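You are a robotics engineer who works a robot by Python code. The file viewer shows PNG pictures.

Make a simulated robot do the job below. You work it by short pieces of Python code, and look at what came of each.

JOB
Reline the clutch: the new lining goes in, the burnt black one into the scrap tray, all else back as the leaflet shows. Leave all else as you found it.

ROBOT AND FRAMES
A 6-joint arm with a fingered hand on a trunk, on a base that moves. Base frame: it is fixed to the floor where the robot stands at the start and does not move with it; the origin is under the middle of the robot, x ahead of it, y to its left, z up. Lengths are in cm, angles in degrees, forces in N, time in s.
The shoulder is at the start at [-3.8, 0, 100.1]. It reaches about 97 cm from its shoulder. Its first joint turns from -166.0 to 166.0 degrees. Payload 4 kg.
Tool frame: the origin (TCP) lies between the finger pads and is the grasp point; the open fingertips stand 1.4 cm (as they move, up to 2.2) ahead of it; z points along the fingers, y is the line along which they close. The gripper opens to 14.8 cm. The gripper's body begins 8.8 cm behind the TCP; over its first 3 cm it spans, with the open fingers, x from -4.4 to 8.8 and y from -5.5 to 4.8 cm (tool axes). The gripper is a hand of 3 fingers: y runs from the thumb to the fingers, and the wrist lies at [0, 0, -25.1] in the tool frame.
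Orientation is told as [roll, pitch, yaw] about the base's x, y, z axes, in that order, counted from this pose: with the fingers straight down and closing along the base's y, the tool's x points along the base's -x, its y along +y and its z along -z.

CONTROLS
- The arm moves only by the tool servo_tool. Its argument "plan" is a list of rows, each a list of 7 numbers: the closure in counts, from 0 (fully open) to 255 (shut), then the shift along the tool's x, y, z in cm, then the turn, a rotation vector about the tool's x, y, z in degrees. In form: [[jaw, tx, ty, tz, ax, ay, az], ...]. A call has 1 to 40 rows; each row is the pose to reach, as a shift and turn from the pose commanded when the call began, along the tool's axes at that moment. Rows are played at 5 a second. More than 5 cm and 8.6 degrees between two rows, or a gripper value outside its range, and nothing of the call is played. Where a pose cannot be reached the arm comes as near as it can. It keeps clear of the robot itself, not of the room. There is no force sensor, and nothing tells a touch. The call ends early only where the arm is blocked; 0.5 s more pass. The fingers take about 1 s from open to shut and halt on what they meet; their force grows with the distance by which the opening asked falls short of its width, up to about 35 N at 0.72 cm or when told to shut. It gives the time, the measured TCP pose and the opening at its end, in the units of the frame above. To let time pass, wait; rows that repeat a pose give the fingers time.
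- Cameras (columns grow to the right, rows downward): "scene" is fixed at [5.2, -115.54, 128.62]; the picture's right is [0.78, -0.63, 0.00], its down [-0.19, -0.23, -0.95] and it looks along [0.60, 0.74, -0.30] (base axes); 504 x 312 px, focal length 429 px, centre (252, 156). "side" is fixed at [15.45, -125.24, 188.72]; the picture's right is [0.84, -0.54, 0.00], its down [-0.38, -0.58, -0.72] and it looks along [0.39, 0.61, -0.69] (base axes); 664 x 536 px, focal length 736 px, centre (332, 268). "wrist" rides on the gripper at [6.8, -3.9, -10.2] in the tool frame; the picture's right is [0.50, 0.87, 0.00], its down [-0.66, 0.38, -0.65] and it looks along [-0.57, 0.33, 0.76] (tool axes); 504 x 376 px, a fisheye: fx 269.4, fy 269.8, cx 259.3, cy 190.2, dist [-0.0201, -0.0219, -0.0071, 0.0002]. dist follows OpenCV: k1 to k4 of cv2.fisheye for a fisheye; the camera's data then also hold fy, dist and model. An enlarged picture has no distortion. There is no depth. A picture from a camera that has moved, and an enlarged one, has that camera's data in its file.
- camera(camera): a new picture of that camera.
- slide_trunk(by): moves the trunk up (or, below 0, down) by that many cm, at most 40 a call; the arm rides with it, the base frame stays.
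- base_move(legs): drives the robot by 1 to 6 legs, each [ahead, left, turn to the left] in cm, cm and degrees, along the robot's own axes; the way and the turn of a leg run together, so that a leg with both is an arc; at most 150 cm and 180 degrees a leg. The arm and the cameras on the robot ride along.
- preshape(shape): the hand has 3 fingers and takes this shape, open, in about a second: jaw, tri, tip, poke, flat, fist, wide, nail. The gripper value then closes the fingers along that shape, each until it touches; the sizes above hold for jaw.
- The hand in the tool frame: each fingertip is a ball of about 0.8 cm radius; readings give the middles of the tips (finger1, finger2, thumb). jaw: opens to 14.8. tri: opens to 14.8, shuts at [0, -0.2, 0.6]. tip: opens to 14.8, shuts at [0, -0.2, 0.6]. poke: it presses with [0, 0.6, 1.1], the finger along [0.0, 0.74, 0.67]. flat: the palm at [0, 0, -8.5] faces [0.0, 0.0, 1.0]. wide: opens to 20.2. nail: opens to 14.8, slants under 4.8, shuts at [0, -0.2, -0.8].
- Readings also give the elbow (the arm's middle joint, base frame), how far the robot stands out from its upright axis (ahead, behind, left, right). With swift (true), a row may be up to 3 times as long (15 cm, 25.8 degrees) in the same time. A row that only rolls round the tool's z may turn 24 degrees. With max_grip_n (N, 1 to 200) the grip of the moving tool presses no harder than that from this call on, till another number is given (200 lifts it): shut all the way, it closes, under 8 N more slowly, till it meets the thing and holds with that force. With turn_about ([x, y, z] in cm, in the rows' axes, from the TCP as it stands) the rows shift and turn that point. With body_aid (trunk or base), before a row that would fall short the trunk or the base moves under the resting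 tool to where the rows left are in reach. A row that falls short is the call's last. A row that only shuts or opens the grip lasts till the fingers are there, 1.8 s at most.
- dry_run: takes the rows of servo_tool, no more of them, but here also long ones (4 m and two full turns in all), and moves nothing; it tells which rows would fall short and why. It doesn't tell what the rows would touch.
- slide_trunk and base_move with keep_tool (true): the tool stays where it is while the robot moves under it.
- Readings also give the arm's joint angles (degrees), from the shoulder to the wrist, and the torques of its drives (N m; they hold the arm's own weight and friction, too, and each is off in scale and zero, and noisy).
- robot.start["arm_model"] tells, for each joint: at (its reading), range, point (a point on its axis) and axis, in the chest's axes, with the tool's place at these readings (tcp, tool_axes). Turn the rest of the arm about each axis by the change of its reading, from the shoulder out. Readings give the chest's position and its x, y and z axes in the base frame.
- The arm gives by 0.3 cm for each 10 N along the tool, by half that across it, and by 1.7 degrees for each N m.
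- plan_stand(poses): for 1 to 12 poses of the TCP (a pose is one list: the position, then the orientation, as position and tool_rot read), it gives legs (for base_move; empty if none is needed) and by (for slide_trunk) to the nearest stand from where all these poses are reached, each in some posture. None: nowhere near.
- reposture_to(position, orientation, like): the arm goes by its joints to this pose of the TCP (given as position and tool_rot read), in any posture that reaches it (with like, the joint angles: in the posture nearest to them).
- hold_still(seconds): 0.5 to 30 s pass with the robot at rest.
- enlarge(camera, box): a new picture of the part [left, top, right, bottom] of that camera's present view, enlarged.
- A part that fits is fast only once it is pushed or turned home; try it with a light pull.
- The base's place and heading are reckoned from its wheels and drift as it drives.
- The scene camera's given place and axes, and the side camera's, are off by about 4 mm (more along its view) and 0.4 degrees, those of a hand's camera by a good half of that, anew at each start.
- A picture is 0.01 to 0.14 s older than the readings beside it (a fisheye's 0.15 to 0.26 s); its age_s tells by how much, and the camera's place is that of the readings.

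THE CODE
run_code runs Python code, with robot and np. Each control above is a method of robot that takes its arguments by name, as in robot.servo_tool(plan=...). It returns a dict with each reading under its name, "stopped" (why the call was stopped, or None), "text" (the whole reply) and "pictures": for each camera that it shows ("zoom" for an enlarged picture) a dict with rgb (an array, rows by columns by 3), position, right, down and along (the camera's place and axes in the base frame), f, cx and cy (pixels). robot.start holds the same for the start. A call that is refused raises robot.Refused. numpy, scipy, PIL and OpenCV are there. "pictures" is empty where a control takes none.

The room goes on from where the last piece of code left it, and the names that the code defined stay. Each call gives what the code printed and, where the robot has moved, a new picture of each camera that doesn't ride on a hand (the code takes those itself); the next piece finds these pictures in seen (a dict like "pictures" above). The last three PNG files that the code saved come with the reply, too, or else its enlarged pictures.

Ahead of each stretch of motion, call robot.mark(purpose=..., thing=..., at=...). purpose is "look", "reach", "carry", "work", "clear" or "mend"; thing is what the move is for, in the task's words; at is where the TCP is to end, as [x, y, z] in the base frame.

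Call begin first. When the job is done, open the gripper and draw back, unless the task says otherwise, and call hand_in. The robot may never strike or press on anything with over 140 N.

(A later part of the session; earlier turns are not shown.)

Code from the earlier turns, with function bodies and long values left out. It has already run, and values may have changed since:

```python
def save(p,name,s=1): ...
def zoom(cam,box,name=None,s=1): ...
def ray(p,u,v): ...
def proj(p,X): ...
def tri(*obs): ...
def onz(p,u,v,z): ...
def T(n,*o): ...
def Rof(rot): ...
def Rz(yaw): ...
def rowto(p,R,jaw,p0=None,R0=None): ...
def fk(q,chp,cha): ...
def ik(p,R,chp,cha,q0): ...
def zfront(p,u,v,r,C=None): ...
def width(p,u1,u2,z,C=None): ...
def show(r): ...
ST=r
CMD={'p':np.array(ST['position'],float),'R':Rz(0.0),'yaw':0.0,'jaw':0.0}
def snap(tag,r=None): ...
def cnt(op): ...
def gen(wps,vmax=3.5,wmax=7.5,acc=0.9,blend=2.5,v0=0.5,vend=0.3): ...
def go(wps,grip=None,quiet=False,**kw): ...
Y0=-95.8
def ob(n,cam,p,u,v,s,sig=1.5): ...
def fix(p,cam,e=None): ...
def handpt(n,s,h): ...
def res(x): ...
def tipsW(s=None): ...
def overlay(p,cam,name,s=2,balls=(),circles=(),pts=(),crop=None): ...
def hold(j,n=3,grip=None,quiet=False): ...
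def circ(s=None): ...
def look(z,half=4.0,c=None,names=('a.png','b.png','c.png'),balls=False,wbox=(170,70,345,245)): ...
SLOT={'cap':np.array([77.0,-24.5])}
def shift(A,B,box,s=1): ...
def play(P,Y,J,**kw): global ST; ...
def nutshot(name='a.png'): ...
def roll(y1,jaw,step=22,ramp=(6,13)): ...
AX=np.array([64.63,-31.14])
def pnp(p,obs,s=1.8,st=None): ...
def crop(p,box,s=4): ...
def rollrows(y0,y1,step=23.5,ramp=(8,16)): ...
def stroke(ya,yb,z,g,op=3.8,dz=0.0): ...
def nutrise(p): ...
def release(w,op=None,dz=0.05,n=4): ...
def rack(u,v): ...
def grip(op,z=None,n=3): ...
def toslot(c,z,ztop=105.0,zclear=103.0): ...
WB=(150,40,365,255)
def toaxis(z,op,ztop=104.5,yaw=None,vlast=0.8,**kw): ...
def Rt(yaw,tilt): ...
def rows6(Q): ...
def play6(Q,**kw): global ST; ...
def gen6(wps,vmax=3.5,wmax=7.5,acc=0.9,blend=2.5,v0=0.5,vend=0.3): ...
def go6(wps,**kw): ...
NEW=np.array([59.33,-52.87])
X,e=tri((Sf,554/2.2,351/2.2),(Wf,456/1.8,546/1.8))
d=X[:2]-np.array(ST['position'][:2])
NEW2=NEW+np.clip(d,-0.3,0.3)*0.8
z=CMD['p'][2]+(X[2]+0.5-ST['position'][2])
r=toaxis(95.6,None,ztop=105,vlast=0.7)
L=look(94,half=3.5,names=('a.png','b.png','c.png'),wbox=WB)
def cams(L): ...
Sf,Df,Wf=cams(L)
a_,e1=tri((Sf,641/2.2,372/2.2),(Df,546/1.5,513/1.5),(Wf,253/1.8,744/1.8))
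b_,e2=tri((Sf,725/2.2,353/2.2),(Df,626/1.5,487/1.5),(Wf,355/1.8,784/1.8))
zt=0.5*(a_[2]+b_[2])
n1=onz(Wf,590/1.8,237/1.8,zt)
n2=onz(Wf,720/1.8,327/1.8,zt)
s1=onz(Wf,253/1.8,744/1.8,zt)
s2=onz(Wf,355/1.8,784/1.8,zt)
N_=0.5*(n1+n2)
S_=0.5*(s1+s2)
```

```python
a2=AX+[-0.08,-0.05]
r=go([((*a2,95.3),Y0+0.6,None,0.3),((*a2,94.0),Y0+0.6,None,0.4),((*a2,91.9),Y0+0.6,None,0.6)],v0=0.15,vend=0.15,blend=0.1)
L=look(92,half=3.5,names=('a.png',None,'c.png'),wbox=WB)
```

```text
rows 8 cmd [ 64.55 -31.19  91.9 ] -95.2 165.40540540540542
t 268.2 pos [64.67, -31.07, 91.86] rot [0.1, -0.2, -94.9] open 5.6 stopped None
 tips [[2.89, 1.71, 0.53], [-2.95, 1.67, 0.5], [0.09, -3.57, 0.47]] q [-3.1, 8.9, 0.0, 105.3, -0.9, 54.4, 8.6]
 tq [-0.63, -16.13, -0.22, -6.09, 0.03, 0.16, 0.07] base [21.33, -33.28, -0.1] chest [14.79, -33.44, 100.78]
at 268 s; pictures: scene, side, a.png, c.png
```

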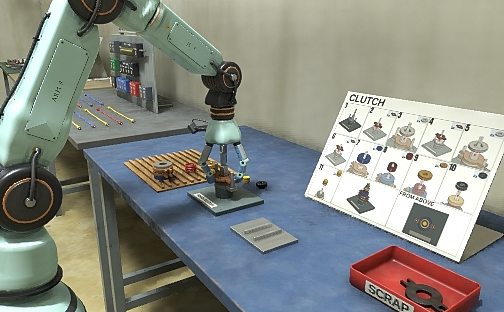

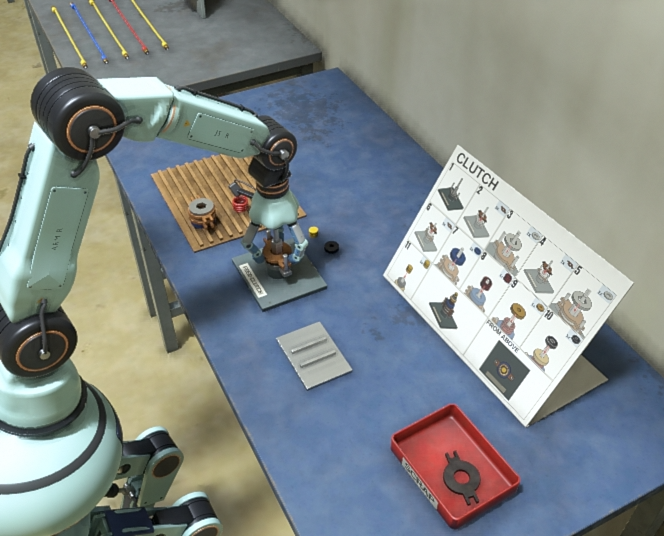

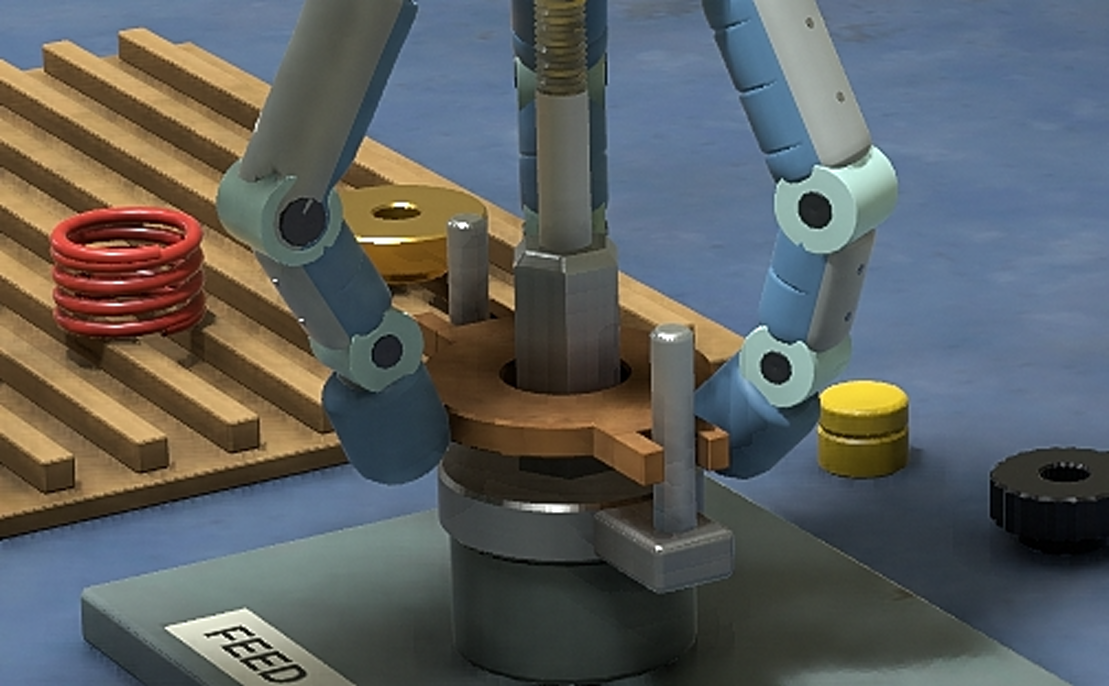

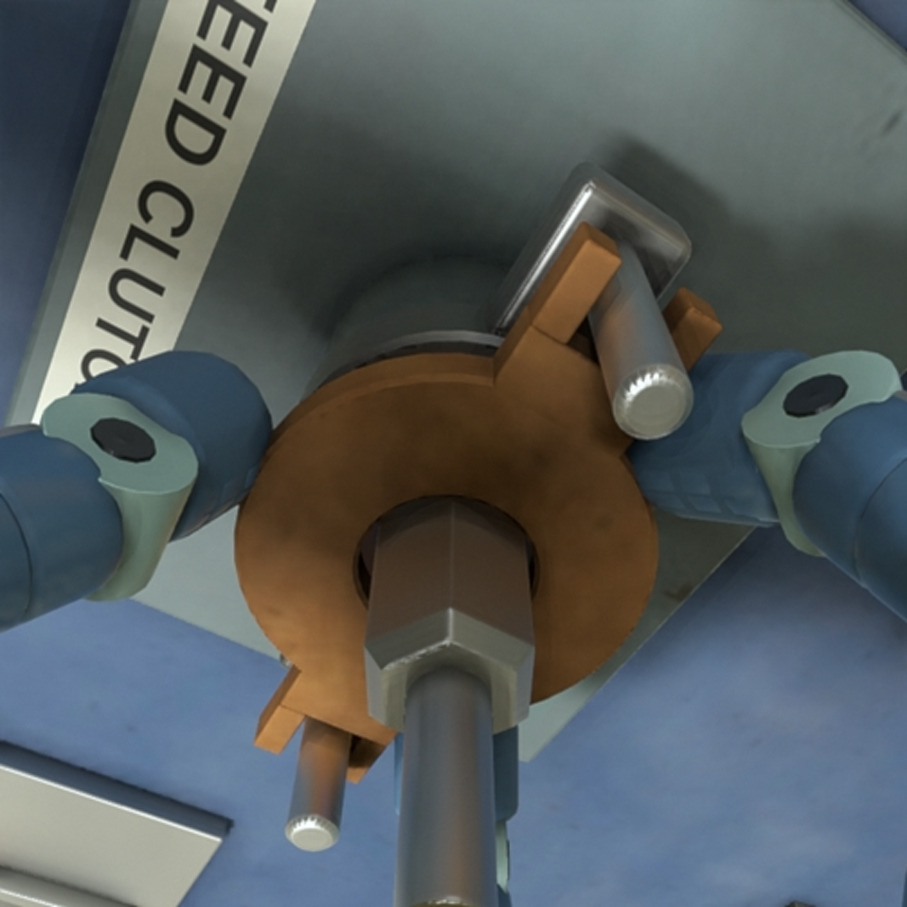

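```python
robot.mark(purpose='clear',thing='new lining',at=[*AX,104])
r=release(5.88,7.2,dz=0.0); show(r)
L=look(92,half=3.5,names=('a.png',None,None),wbox=WB)
def topile(c,z,op,ztop=104.0,yaw=Y0):
    c=np.asarray(c); p=CMD['p']; d=(c-AX)/np.linalg.norm(c-AX); j=cnt(op)
    return go([((*p[:2],min(p[2]+3,ztop-1)),None,None),((*p[:2],ztop+1),None,None),((*(AX+7*d),ztop+1),yaw,j),((*c,z+7),yaw,j),((*c,z+1.5),yaw,j),((*c,z),yaw,j,0.8)],blend=4)
if r['opening']>6.9:
    c=SLOT['stack']
    robot.mark(purpose='reach',thing='lower steel plate',at=[*c,90.65])
    r=topile(c,90.65,6.5)
    L=look(89.5,c=c,half=3.5,names=('b.png',None,'c.png'),wbox=WB)
```

```text
t 269.8 pos [64.66, -31.07, 91.9] rot [0.1, -0.2, -94.9] open 7.17 stopped None
 tips [[3.7, 2.12, 0.56], [-3.71, 2.24, 0.65], [-0.03, -4.25, 0.56]] q [-3.1, 8.9, 0.0, 105.3, -0.8, 54.4, 8.6]
 tq [-0.53, -15.71, -0.91, -6.5, 0.09, 0.11, -0.06] base [21.33, -33.28, -0.1] chest [14.78, -33.44, 100.78]
rows 20 cmd [59.046 -8.788 90.65 ] -95.8 143.00675675675677
t 274.2 pos [58.81, -8.67, 90.7] rot [-0.2, 0.1, -95.4] open 6.57 stopped None
 tips [[3.49, 1.99, 0.63], [-3.43, 2.04, 0.53], [0.03, -3.97, 0.59]] q [-33.4, 13.0, 0.0, 103.8, -7.4, 53.9, 42.8]
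 tq [-1.65, -16.59, -0.3, -6.6, 0.03, 0.11, 0.01] base [21.32, -33.28, -0.1] chest [14.78, -33.44, 100.78]
at 274 s; pictures: scene, side, a.png, b.png, c.png
```

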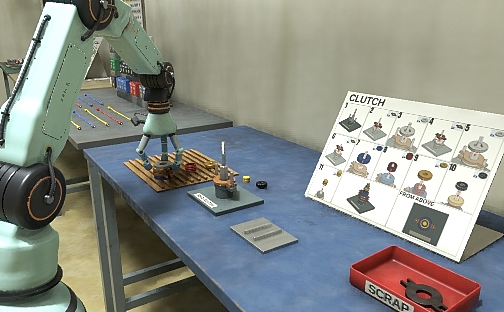

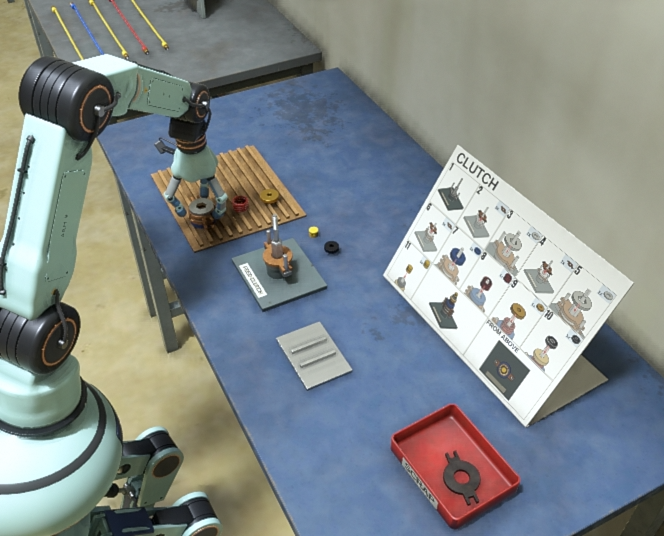

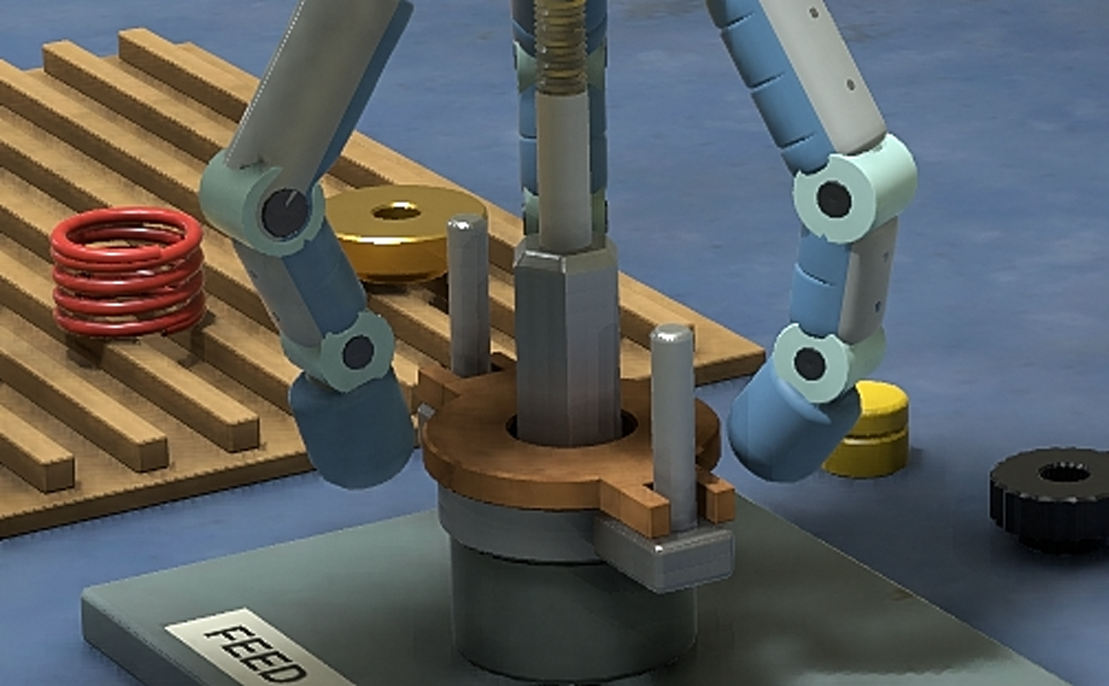

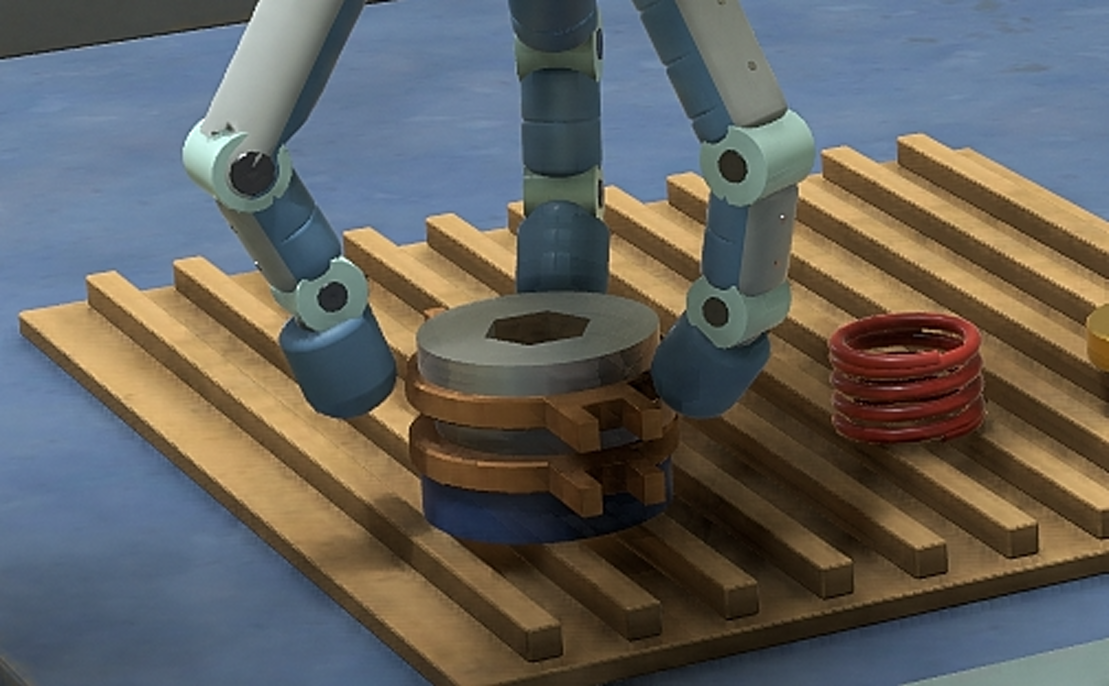

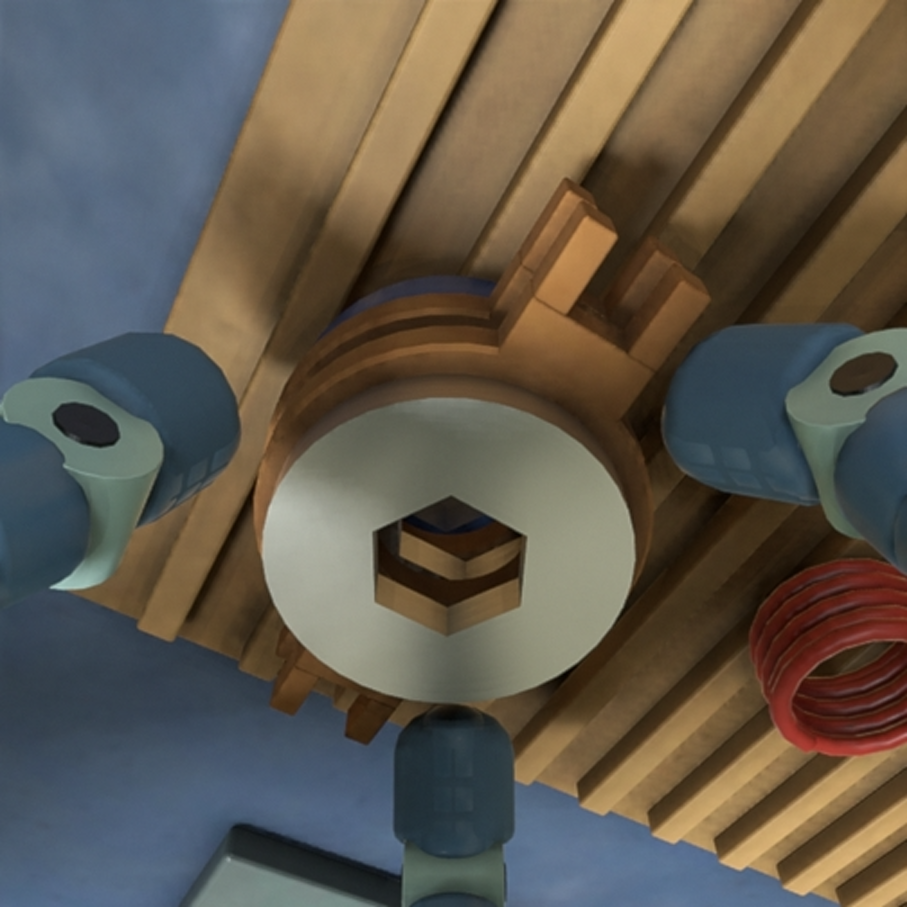

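```python
robot.mark(purpose='carry',thing='lower steel plate',at=[*AX,91.85])
r=grip(4.55,n=4); show(r); print(circ())
r=go([((*c,CMD['p'][2]+1.2),None,None,0.5)],v0=0.15)
L=look(90,c=c,half=3.5,names=('b.png',None,'c.png'),wbox=WB)
```

```text
t 275.8 pos [58.82, -8.72, 90.76] rot [-0.1, 0.2, -95.4] open 5.14 stopped None
 tips [[2.69, 1.58, 0.49], [-2.69, 1.68, 0.51], [-0.02, -3.18, 0.46]] q [-33.4, 12.9, 0.0, 103.7, -7.4, 54.1, 42.7]
 tq [-2.01, -14.89, -0.41, -5.04, 0.13, 0.32, -0.04] base [21.32, -33.28, -0.1] chest [14.77, -33.45, 100.78]
(array([-0.03, -0.02]), np.float64(4.72), array([58.79, -8.75, 90.27]))
rows 3 cmd [59.046 -8.788 91.85 ] -95.8 176.6047297297297
t 276.8 pos [58.97, -8.59, 91.8] rot [-0.1, 0.2, -95.4] open 5.03 stopped None
 tips [[2.57, 1.53, 0.38], [-2.69, 1.68, 0.51], [0.0, -3.13, 0.48]] q [-33.5, 12.3, 0.0, 102.7, -7.3, 55.7, 42.6]
 tq [-1.64, -17.6, -0.31, -7.01, 0.13, 0.14, 0.02] base [21.32, -33.28, -0.1] chest [14.79, -33.44, 100.78]
at 277 s; pictures: scene, side, b.png, c.png
```

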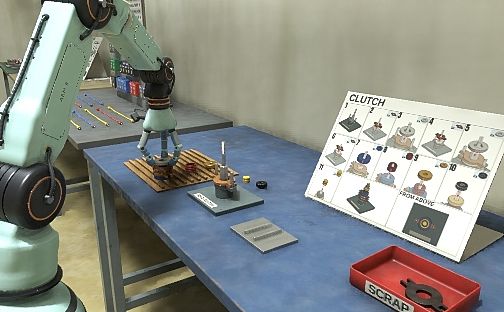

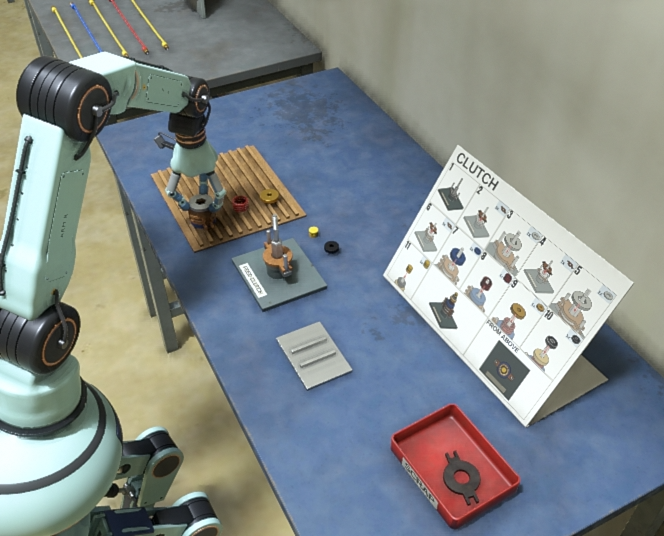

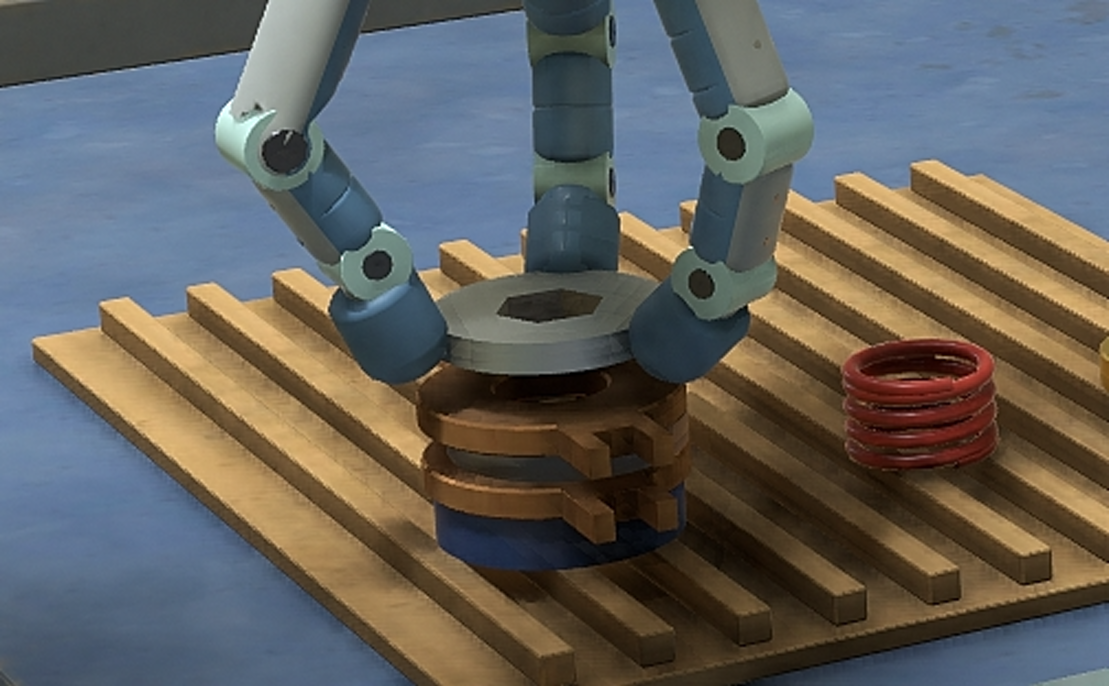

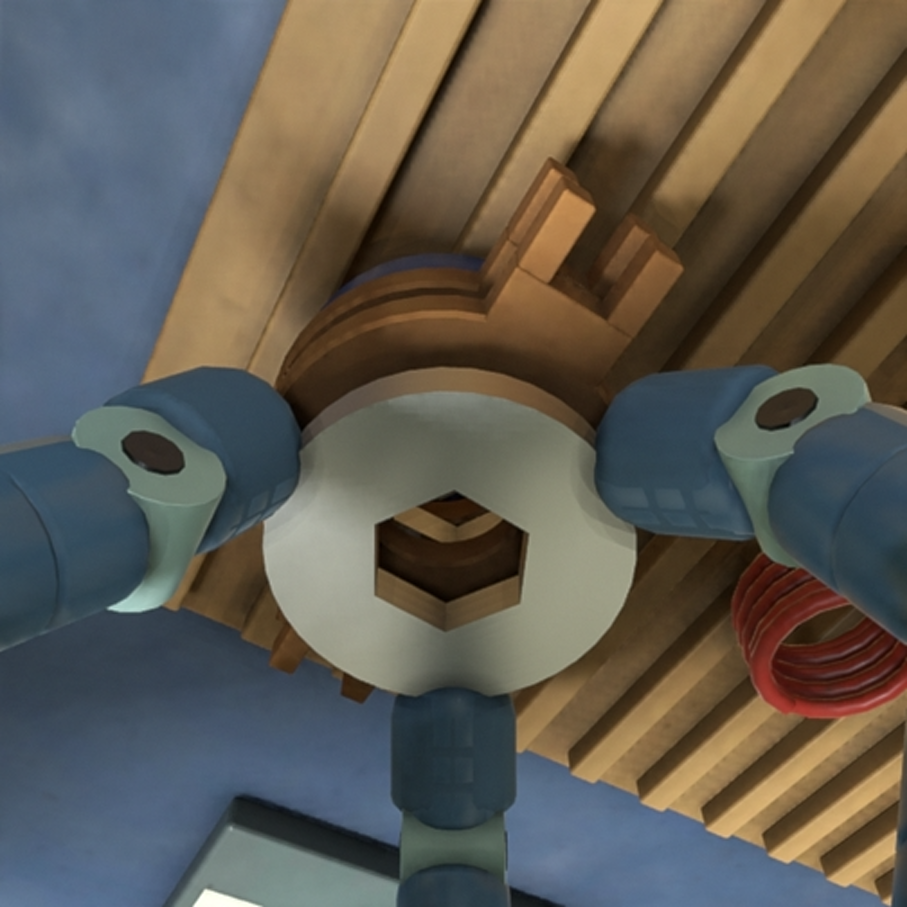

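```python
def hexpose(p,uv,dz,st=None,s=1.8):
    st=ST if st is None else st
    q=fix(p,'wrist'); t=np.array(st['position'])
    X=np.array([onz(q,u/s,v/s,t[2]+dz) for u,v in uv]); c=X.mean(0); d=X[:,:2]-c[:2]
    ang=np.angle(np.exp(6j*np.arctan2(d[:,1],d[:,0])).mean())/6
    rel=(np.degrees(ang)-st['tool_rot'][2]-30+30)%60-30
    print('centre rel',(c-t)[:2],'hex turn vs hand',round(rel,1),'radii',np.linalg.norm(d,axis=1))
    return (c-t)[:2],rel
o,rel=hexpose(L[2],[(456,489),(529,532),(521,602),(445,632),(375,595),(375,526)],-0.7)
yaw=Y0-rel-0.3
r=toaxis(96.0,None,ztop=105,yaw=yaw,vlast=0.7)
L=look(94,half=3.0,names=('a.png','b.png','c.png'),wbox=WB)
```

```text
centre rel [-0.047 -0.037] hex turn vs hand -3.4 radii [1.238 1.222 1.226 1.24  1.221 1.213]
rows 19 cmd [ 64.63 -31.14  96.  ] -92.72187456950869 176.6047297297297
t 280.9 pos [64.61, -31.01, 95.94] rot [-0.2, 0.0, -92.4] open 4.88 stopped None
 tips [[2.64, 1.48, 0.56], [-2.77, 1.51, 0.57], [0.03, -3.28, 0.51]] q [-3.1, 6.4, 0.0, 101.5, -0.7, 61.0, 6.0]
 tq [-0.43, -16.01, 0.17, -7.24, 0.04, 0.16, 0.05] base [21.32, -33.28, -0.1] chest [14.79, -33.44, 100.78]
at 281 s; pictures: scene, side, a.png, b.png, c.png
```

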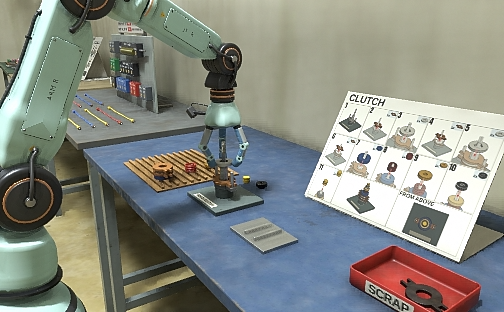

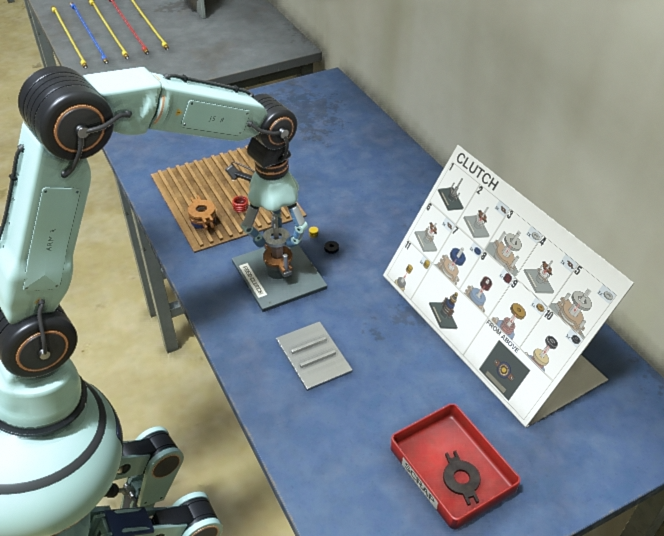

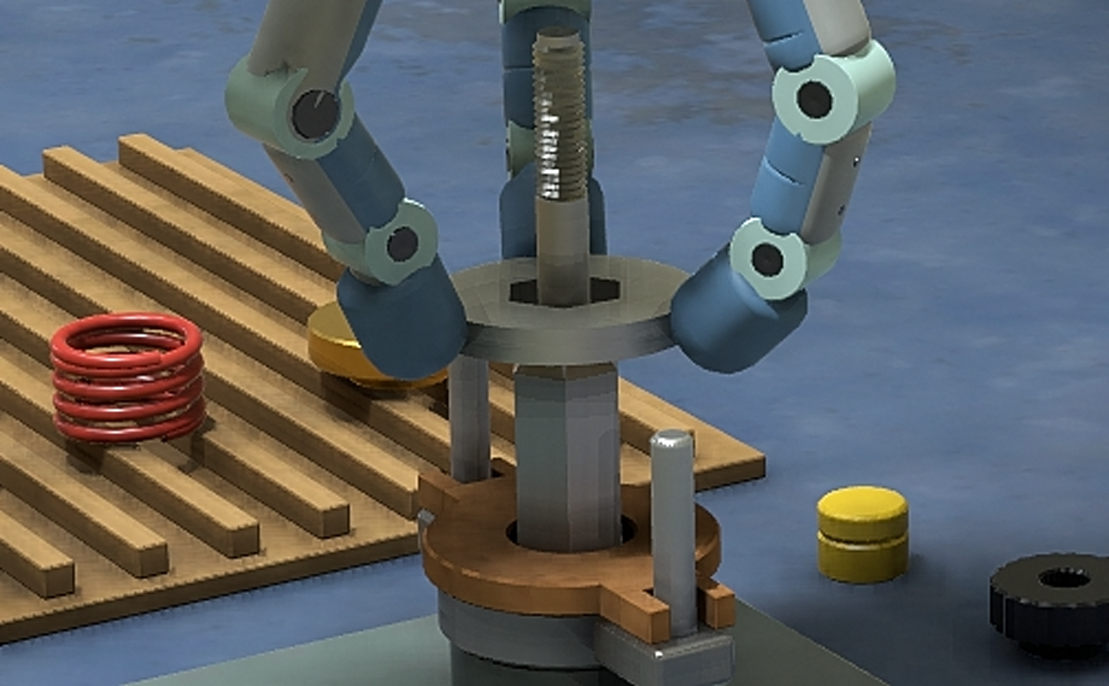

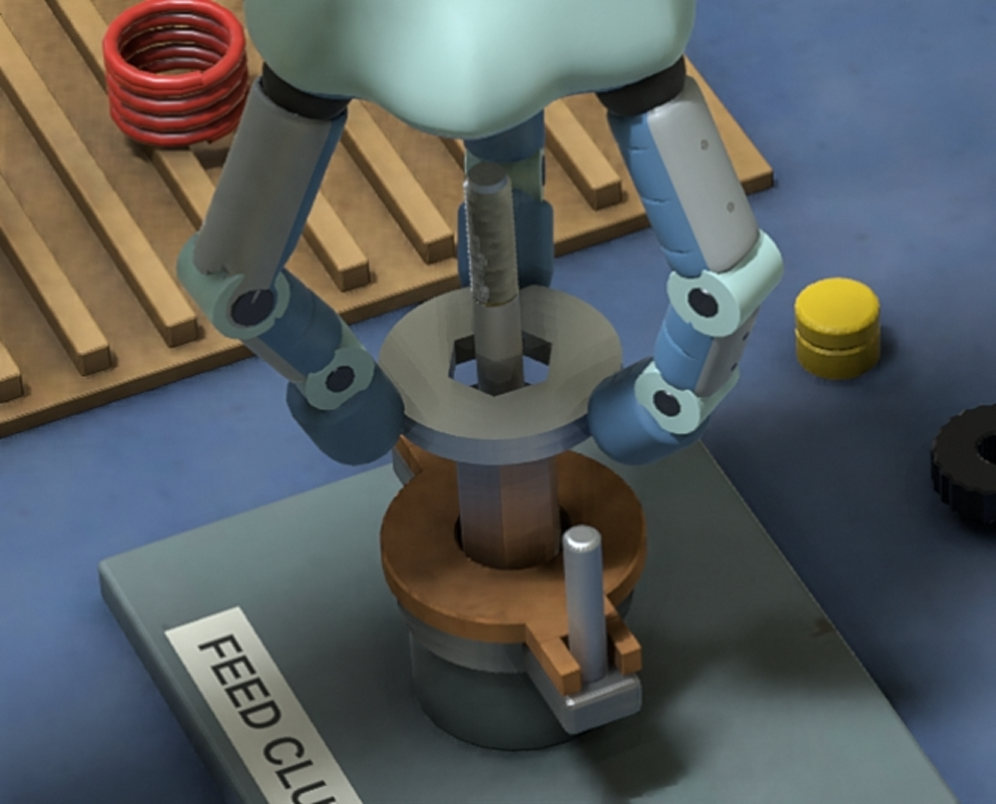

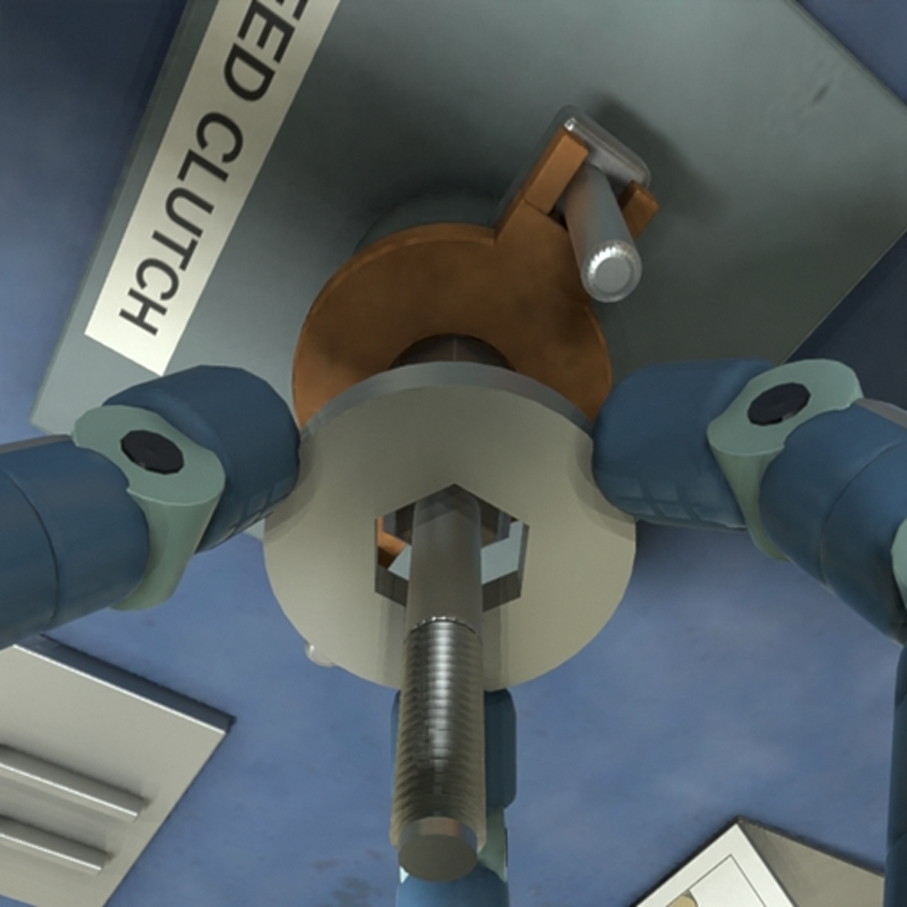

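```python
a2=AX+[-0.05,-0.02]
r=go([((*a2,95.7),None,None,0.3),((*a2,94.4),None,None,0.35),((*a2,91.85),None,None,0.6)],v0=0.15,vend=0.15,blend=0.1)
L=look(92,half=3.5,names=('a.png',None,'c.png'),wbox=WB)
```

```text
rows 10 cmd [ 64.58 -31.16  91.85] -92.72187456950869 176.6047297297297
t 283.2 pos [64.61, -30.94, 92.11] rot [-0.1, 0.1, -92.4] open 4.93 stopped None
 tips [[2.57, 1.52, 0.35], [-2.77, 1.51, 0.57], [-0.04, -3.06, 0.53]] q [-3.1, 8.9, 0.0, 105.0, -0.7, 54.9, 6.0]
 tq [-0.13, -13.95, -0.41, -4.16, 0.04, 0.36, -0.03] base [21.32, -33.28, -0.1] chest [14.76, -33.44, 100.79]
at 283 s; pictures: scene, side, a.png, c.png
```

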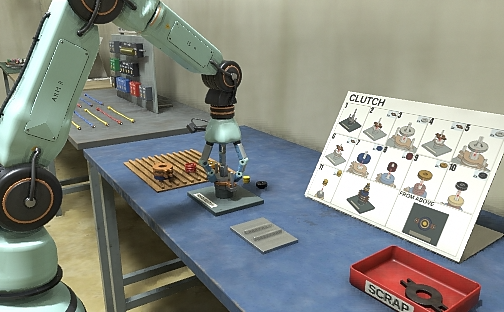

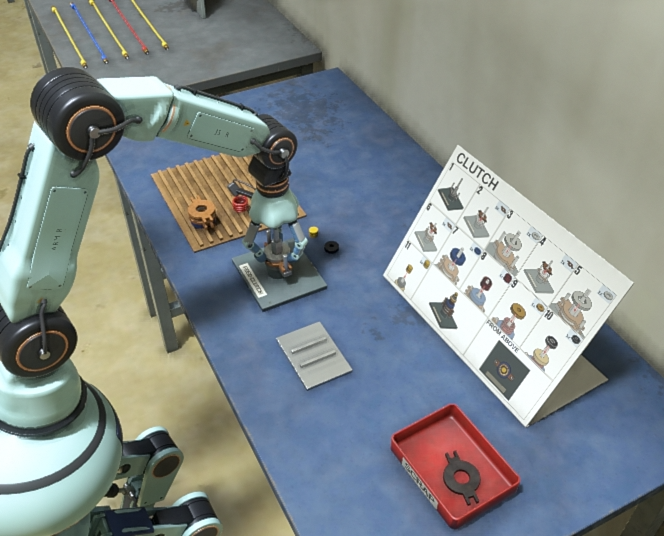

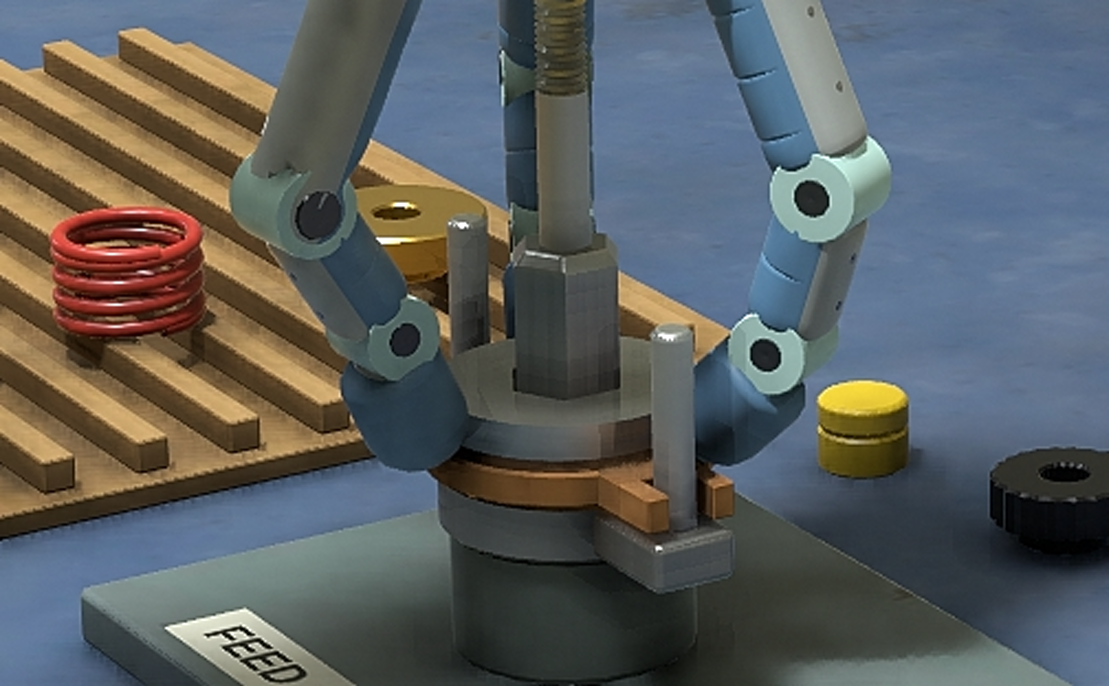

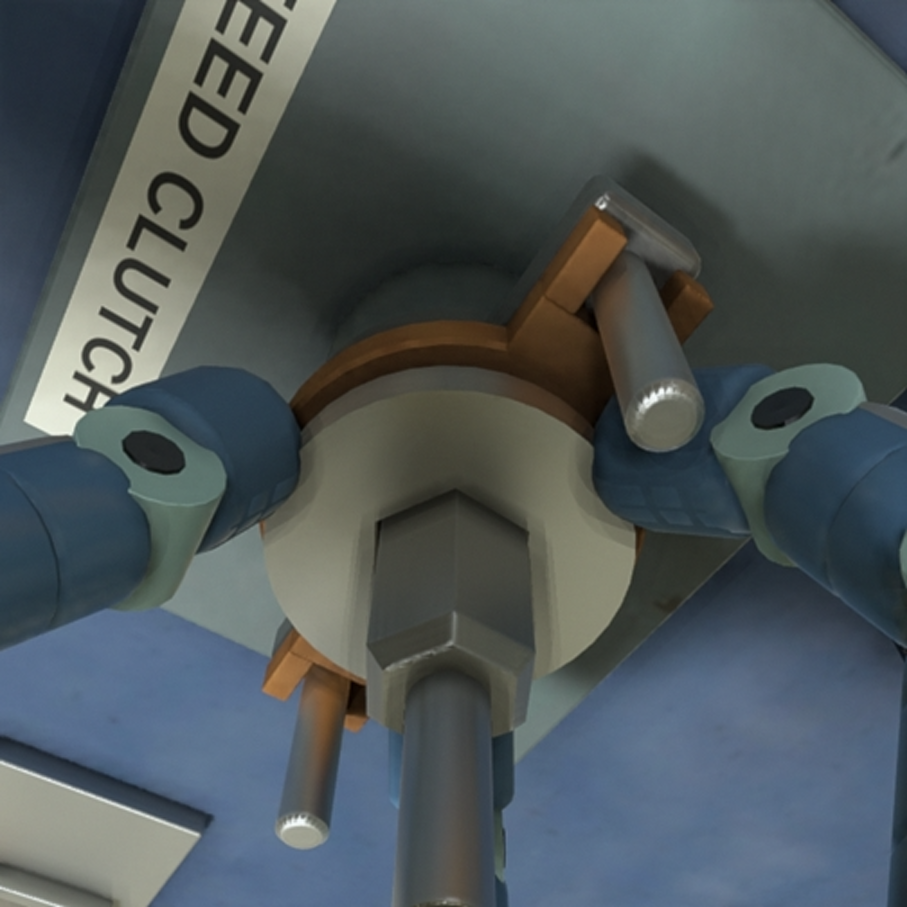

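```python
robot.mark(purpose='clear',thing='lower steel plate',at=[*AX,104])
r=release(5.2,6.6,dz=0.15); show(r)
L=look(92,half=3.5,names=('a.png',None,None),wbox=WB)
if r['opening']>6.3:
    c=SLOT['stack']
    robot.mark(purpose='reach',thing='middle lining',at=[*c,89.65])
    r=topile(c,89.65,7.2)
    L=look(89,c=c,half=3.5,names=('b.png',None,'c.png'),wbox=WB)
```

```text
t 284.9 pos [64.51, -30.95, 91.95] rot [-0.2, 0.0, -92.4] open 6.61 stopped None
 tips [[3.65, 2.13, 0.57], [-3.47, 2.04, 0.59], [-0.04, -4.0, 0.53]] q [-3.1, 8.9, 0.0, 105.1, -0.8, 55.0, 6.0]
 tq [-0.7, -15.72, -0.42, -6.76, -0.03, 0.17, 0.07] base [21.32, -33.28, -0.1] chest [14.78, -33.44, 100.78]
rows 20 cmd [59.046 -8.788 89.65 ] -95.8 130.94594594594597
t 289.2 pos [58.95, -8.62, 89.69] rot [-0.2, 0.1, -95.4] open 7.17 stopped None
 tips [[3.79, 2.19, 0.68], [-3.81, 2.17, 0.57], [-0.03, -4.34, 0.62]] q [-33.2, 13.9, 0.0, 104.3, -7.6, 52.7, 42.8]
 tq [-1.35, -17.14, -0.35, -6.21, 0.09, 0.01, 0.01] base [21.33, -33.28, -0.1] chest [14.8, -33.43, 100.78]
at 289 s; pictures: scene, side, a.png, b.png, c.png
```

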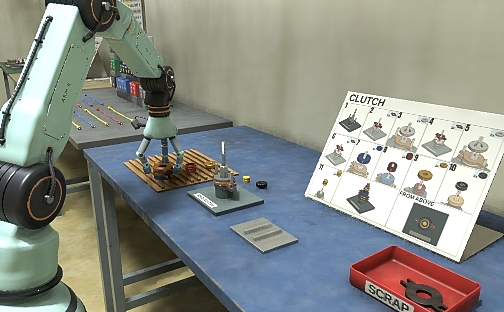

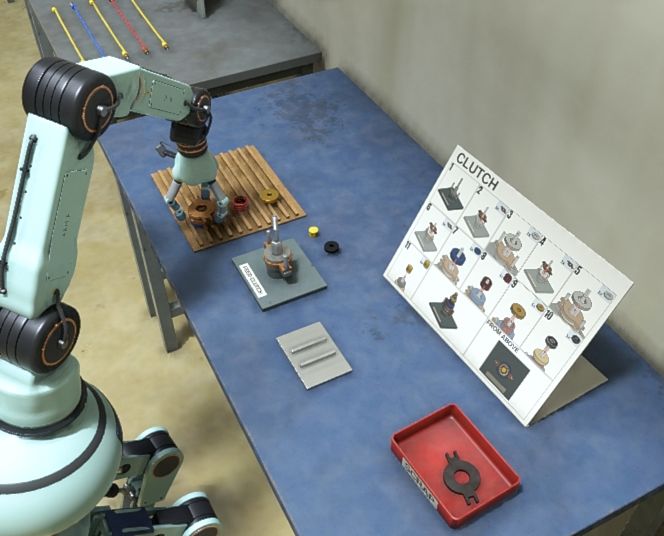

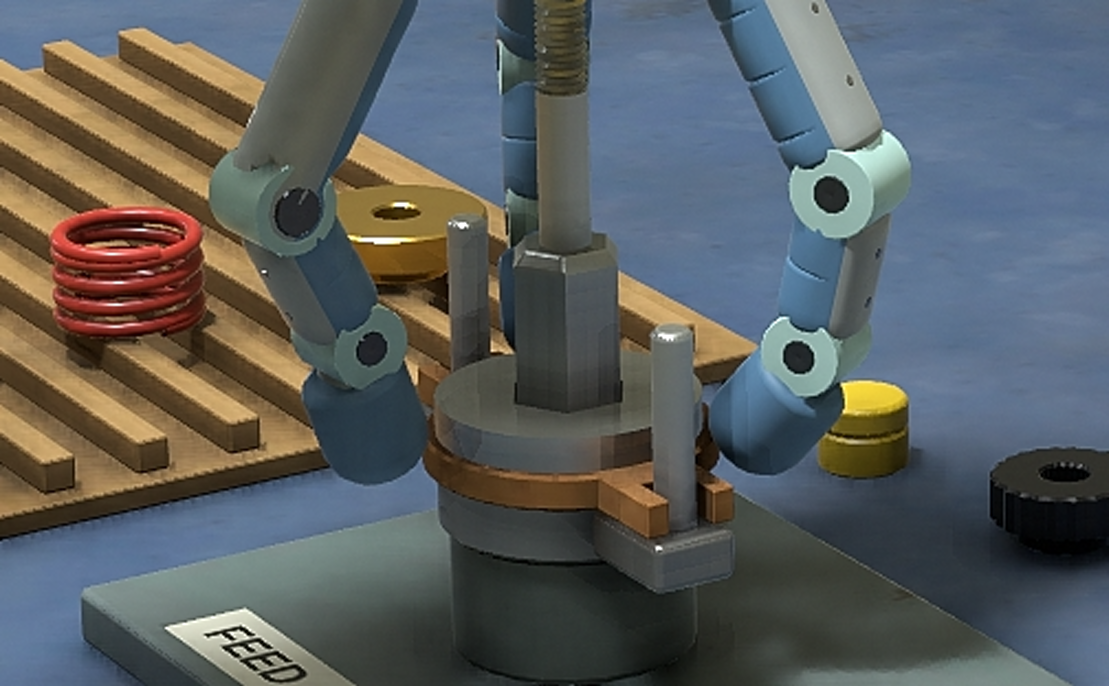

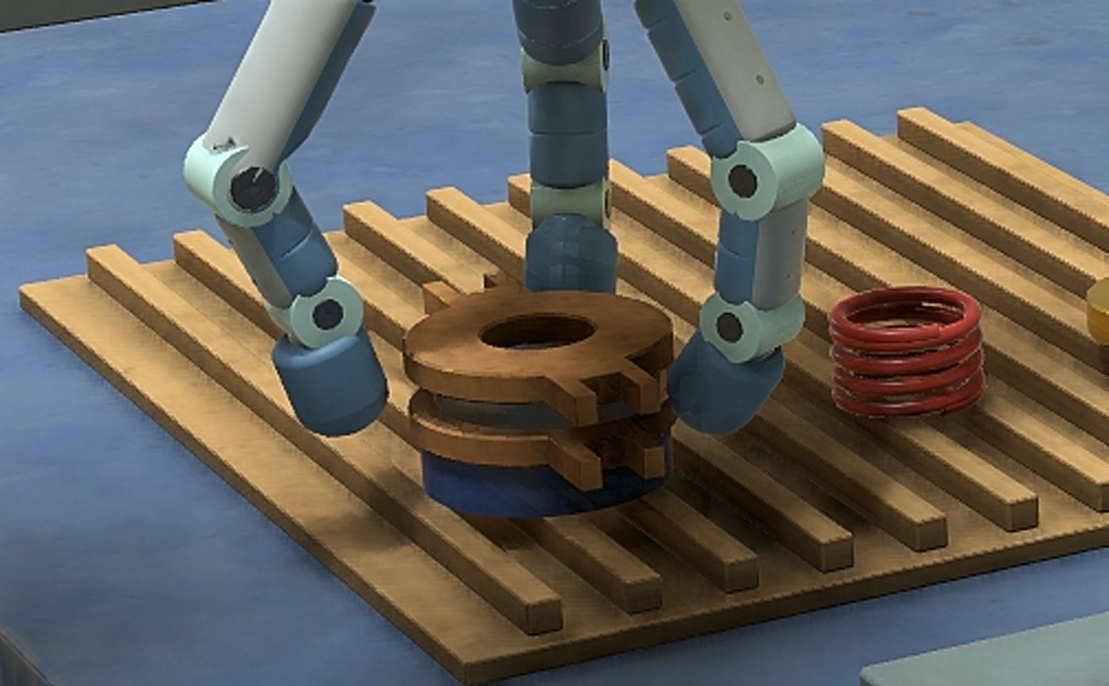

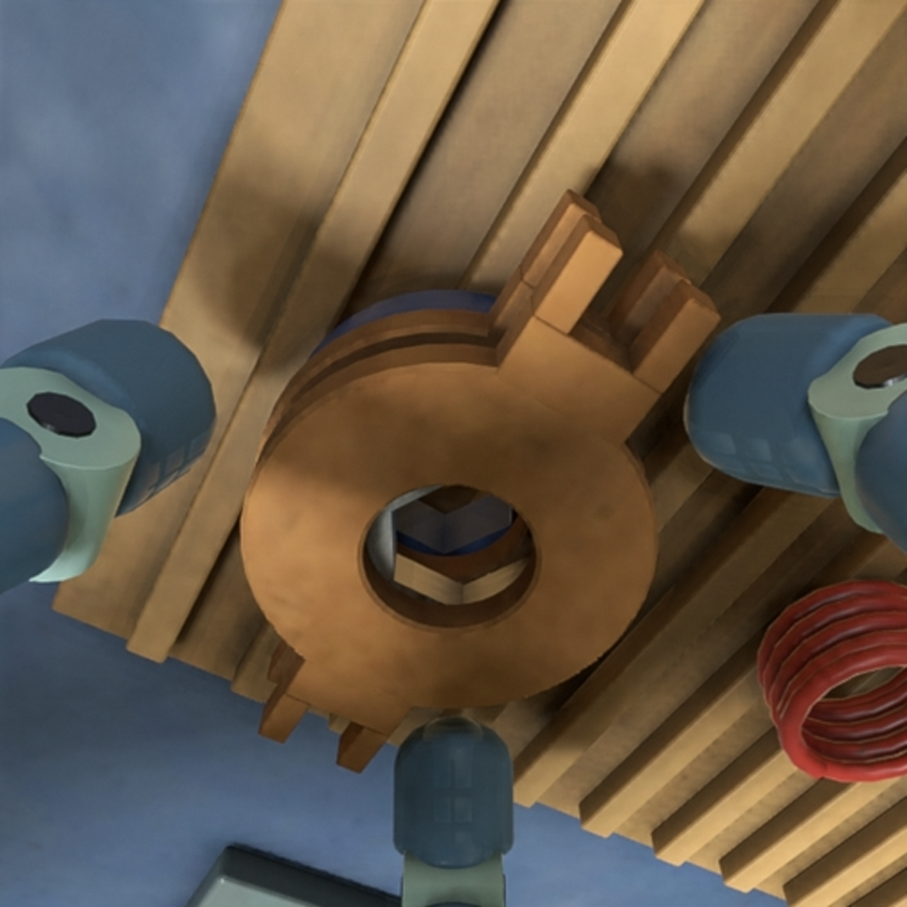

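```python
robot.mark(purpose='carry',thing='middle lining',at=[*AX,92.2])
r=grip(5.2,89.55,n=4); show(r); print(circ())
r=go([((*c,CMD['p'][2]+1.2),None,None,0.5)],v0=0.15)
L=look(90,c=c,half=3.5,names=('b.png',None,'c.png'),wbox=WB)
```

```text
t 290.7 pos [58.94, -8.67, 89.46] rot [-0.2, 0.2, -95.4] open 5.53 stopped None
 tips [[3.01, 1.7, 0.46], [-3.03, 1.61, 0.45], [0.03, -3.54, 0.44]] q [-33.2, 13.9, 0.0, 104.4, -7.6, 52.5, 42.8]
 tq [-2.15, -16.64, -0.55, -6.73, 0.16, 0.11, 0.01] base [21.33, -33.28, -0.1] chest [14.78, -33.44, 100.78]
(array([ 0.02, -0.06]), np.float64(5.35), array([58.88, -8.65, 89.01]))
rows 3 cmd [59.046 -8.788 90.75 ] -95.8 165.40540540540542
t 291.8 pos [58.89, -8.65, 90.85] rot [-0.2, 0.2, -95.4] open 5.53 stopped None
 tips [[3.01, 1.7, 0.46], [-3.03, 1.61, 0.45], [0.03, -3.54, 0.44]] q [-33.4, 13.1, 0.0, 103.4, -7.4, 54.3, 42.7]
 tq [-2.05, -17.02, -0.14, -6.64, 0.09, 0.17, -0.01] base [21.33, -33.28, -0.1] chest [14.79, -33.44, 100.78]
at 292 s; pictures: scene, side, b.png, c.png
```

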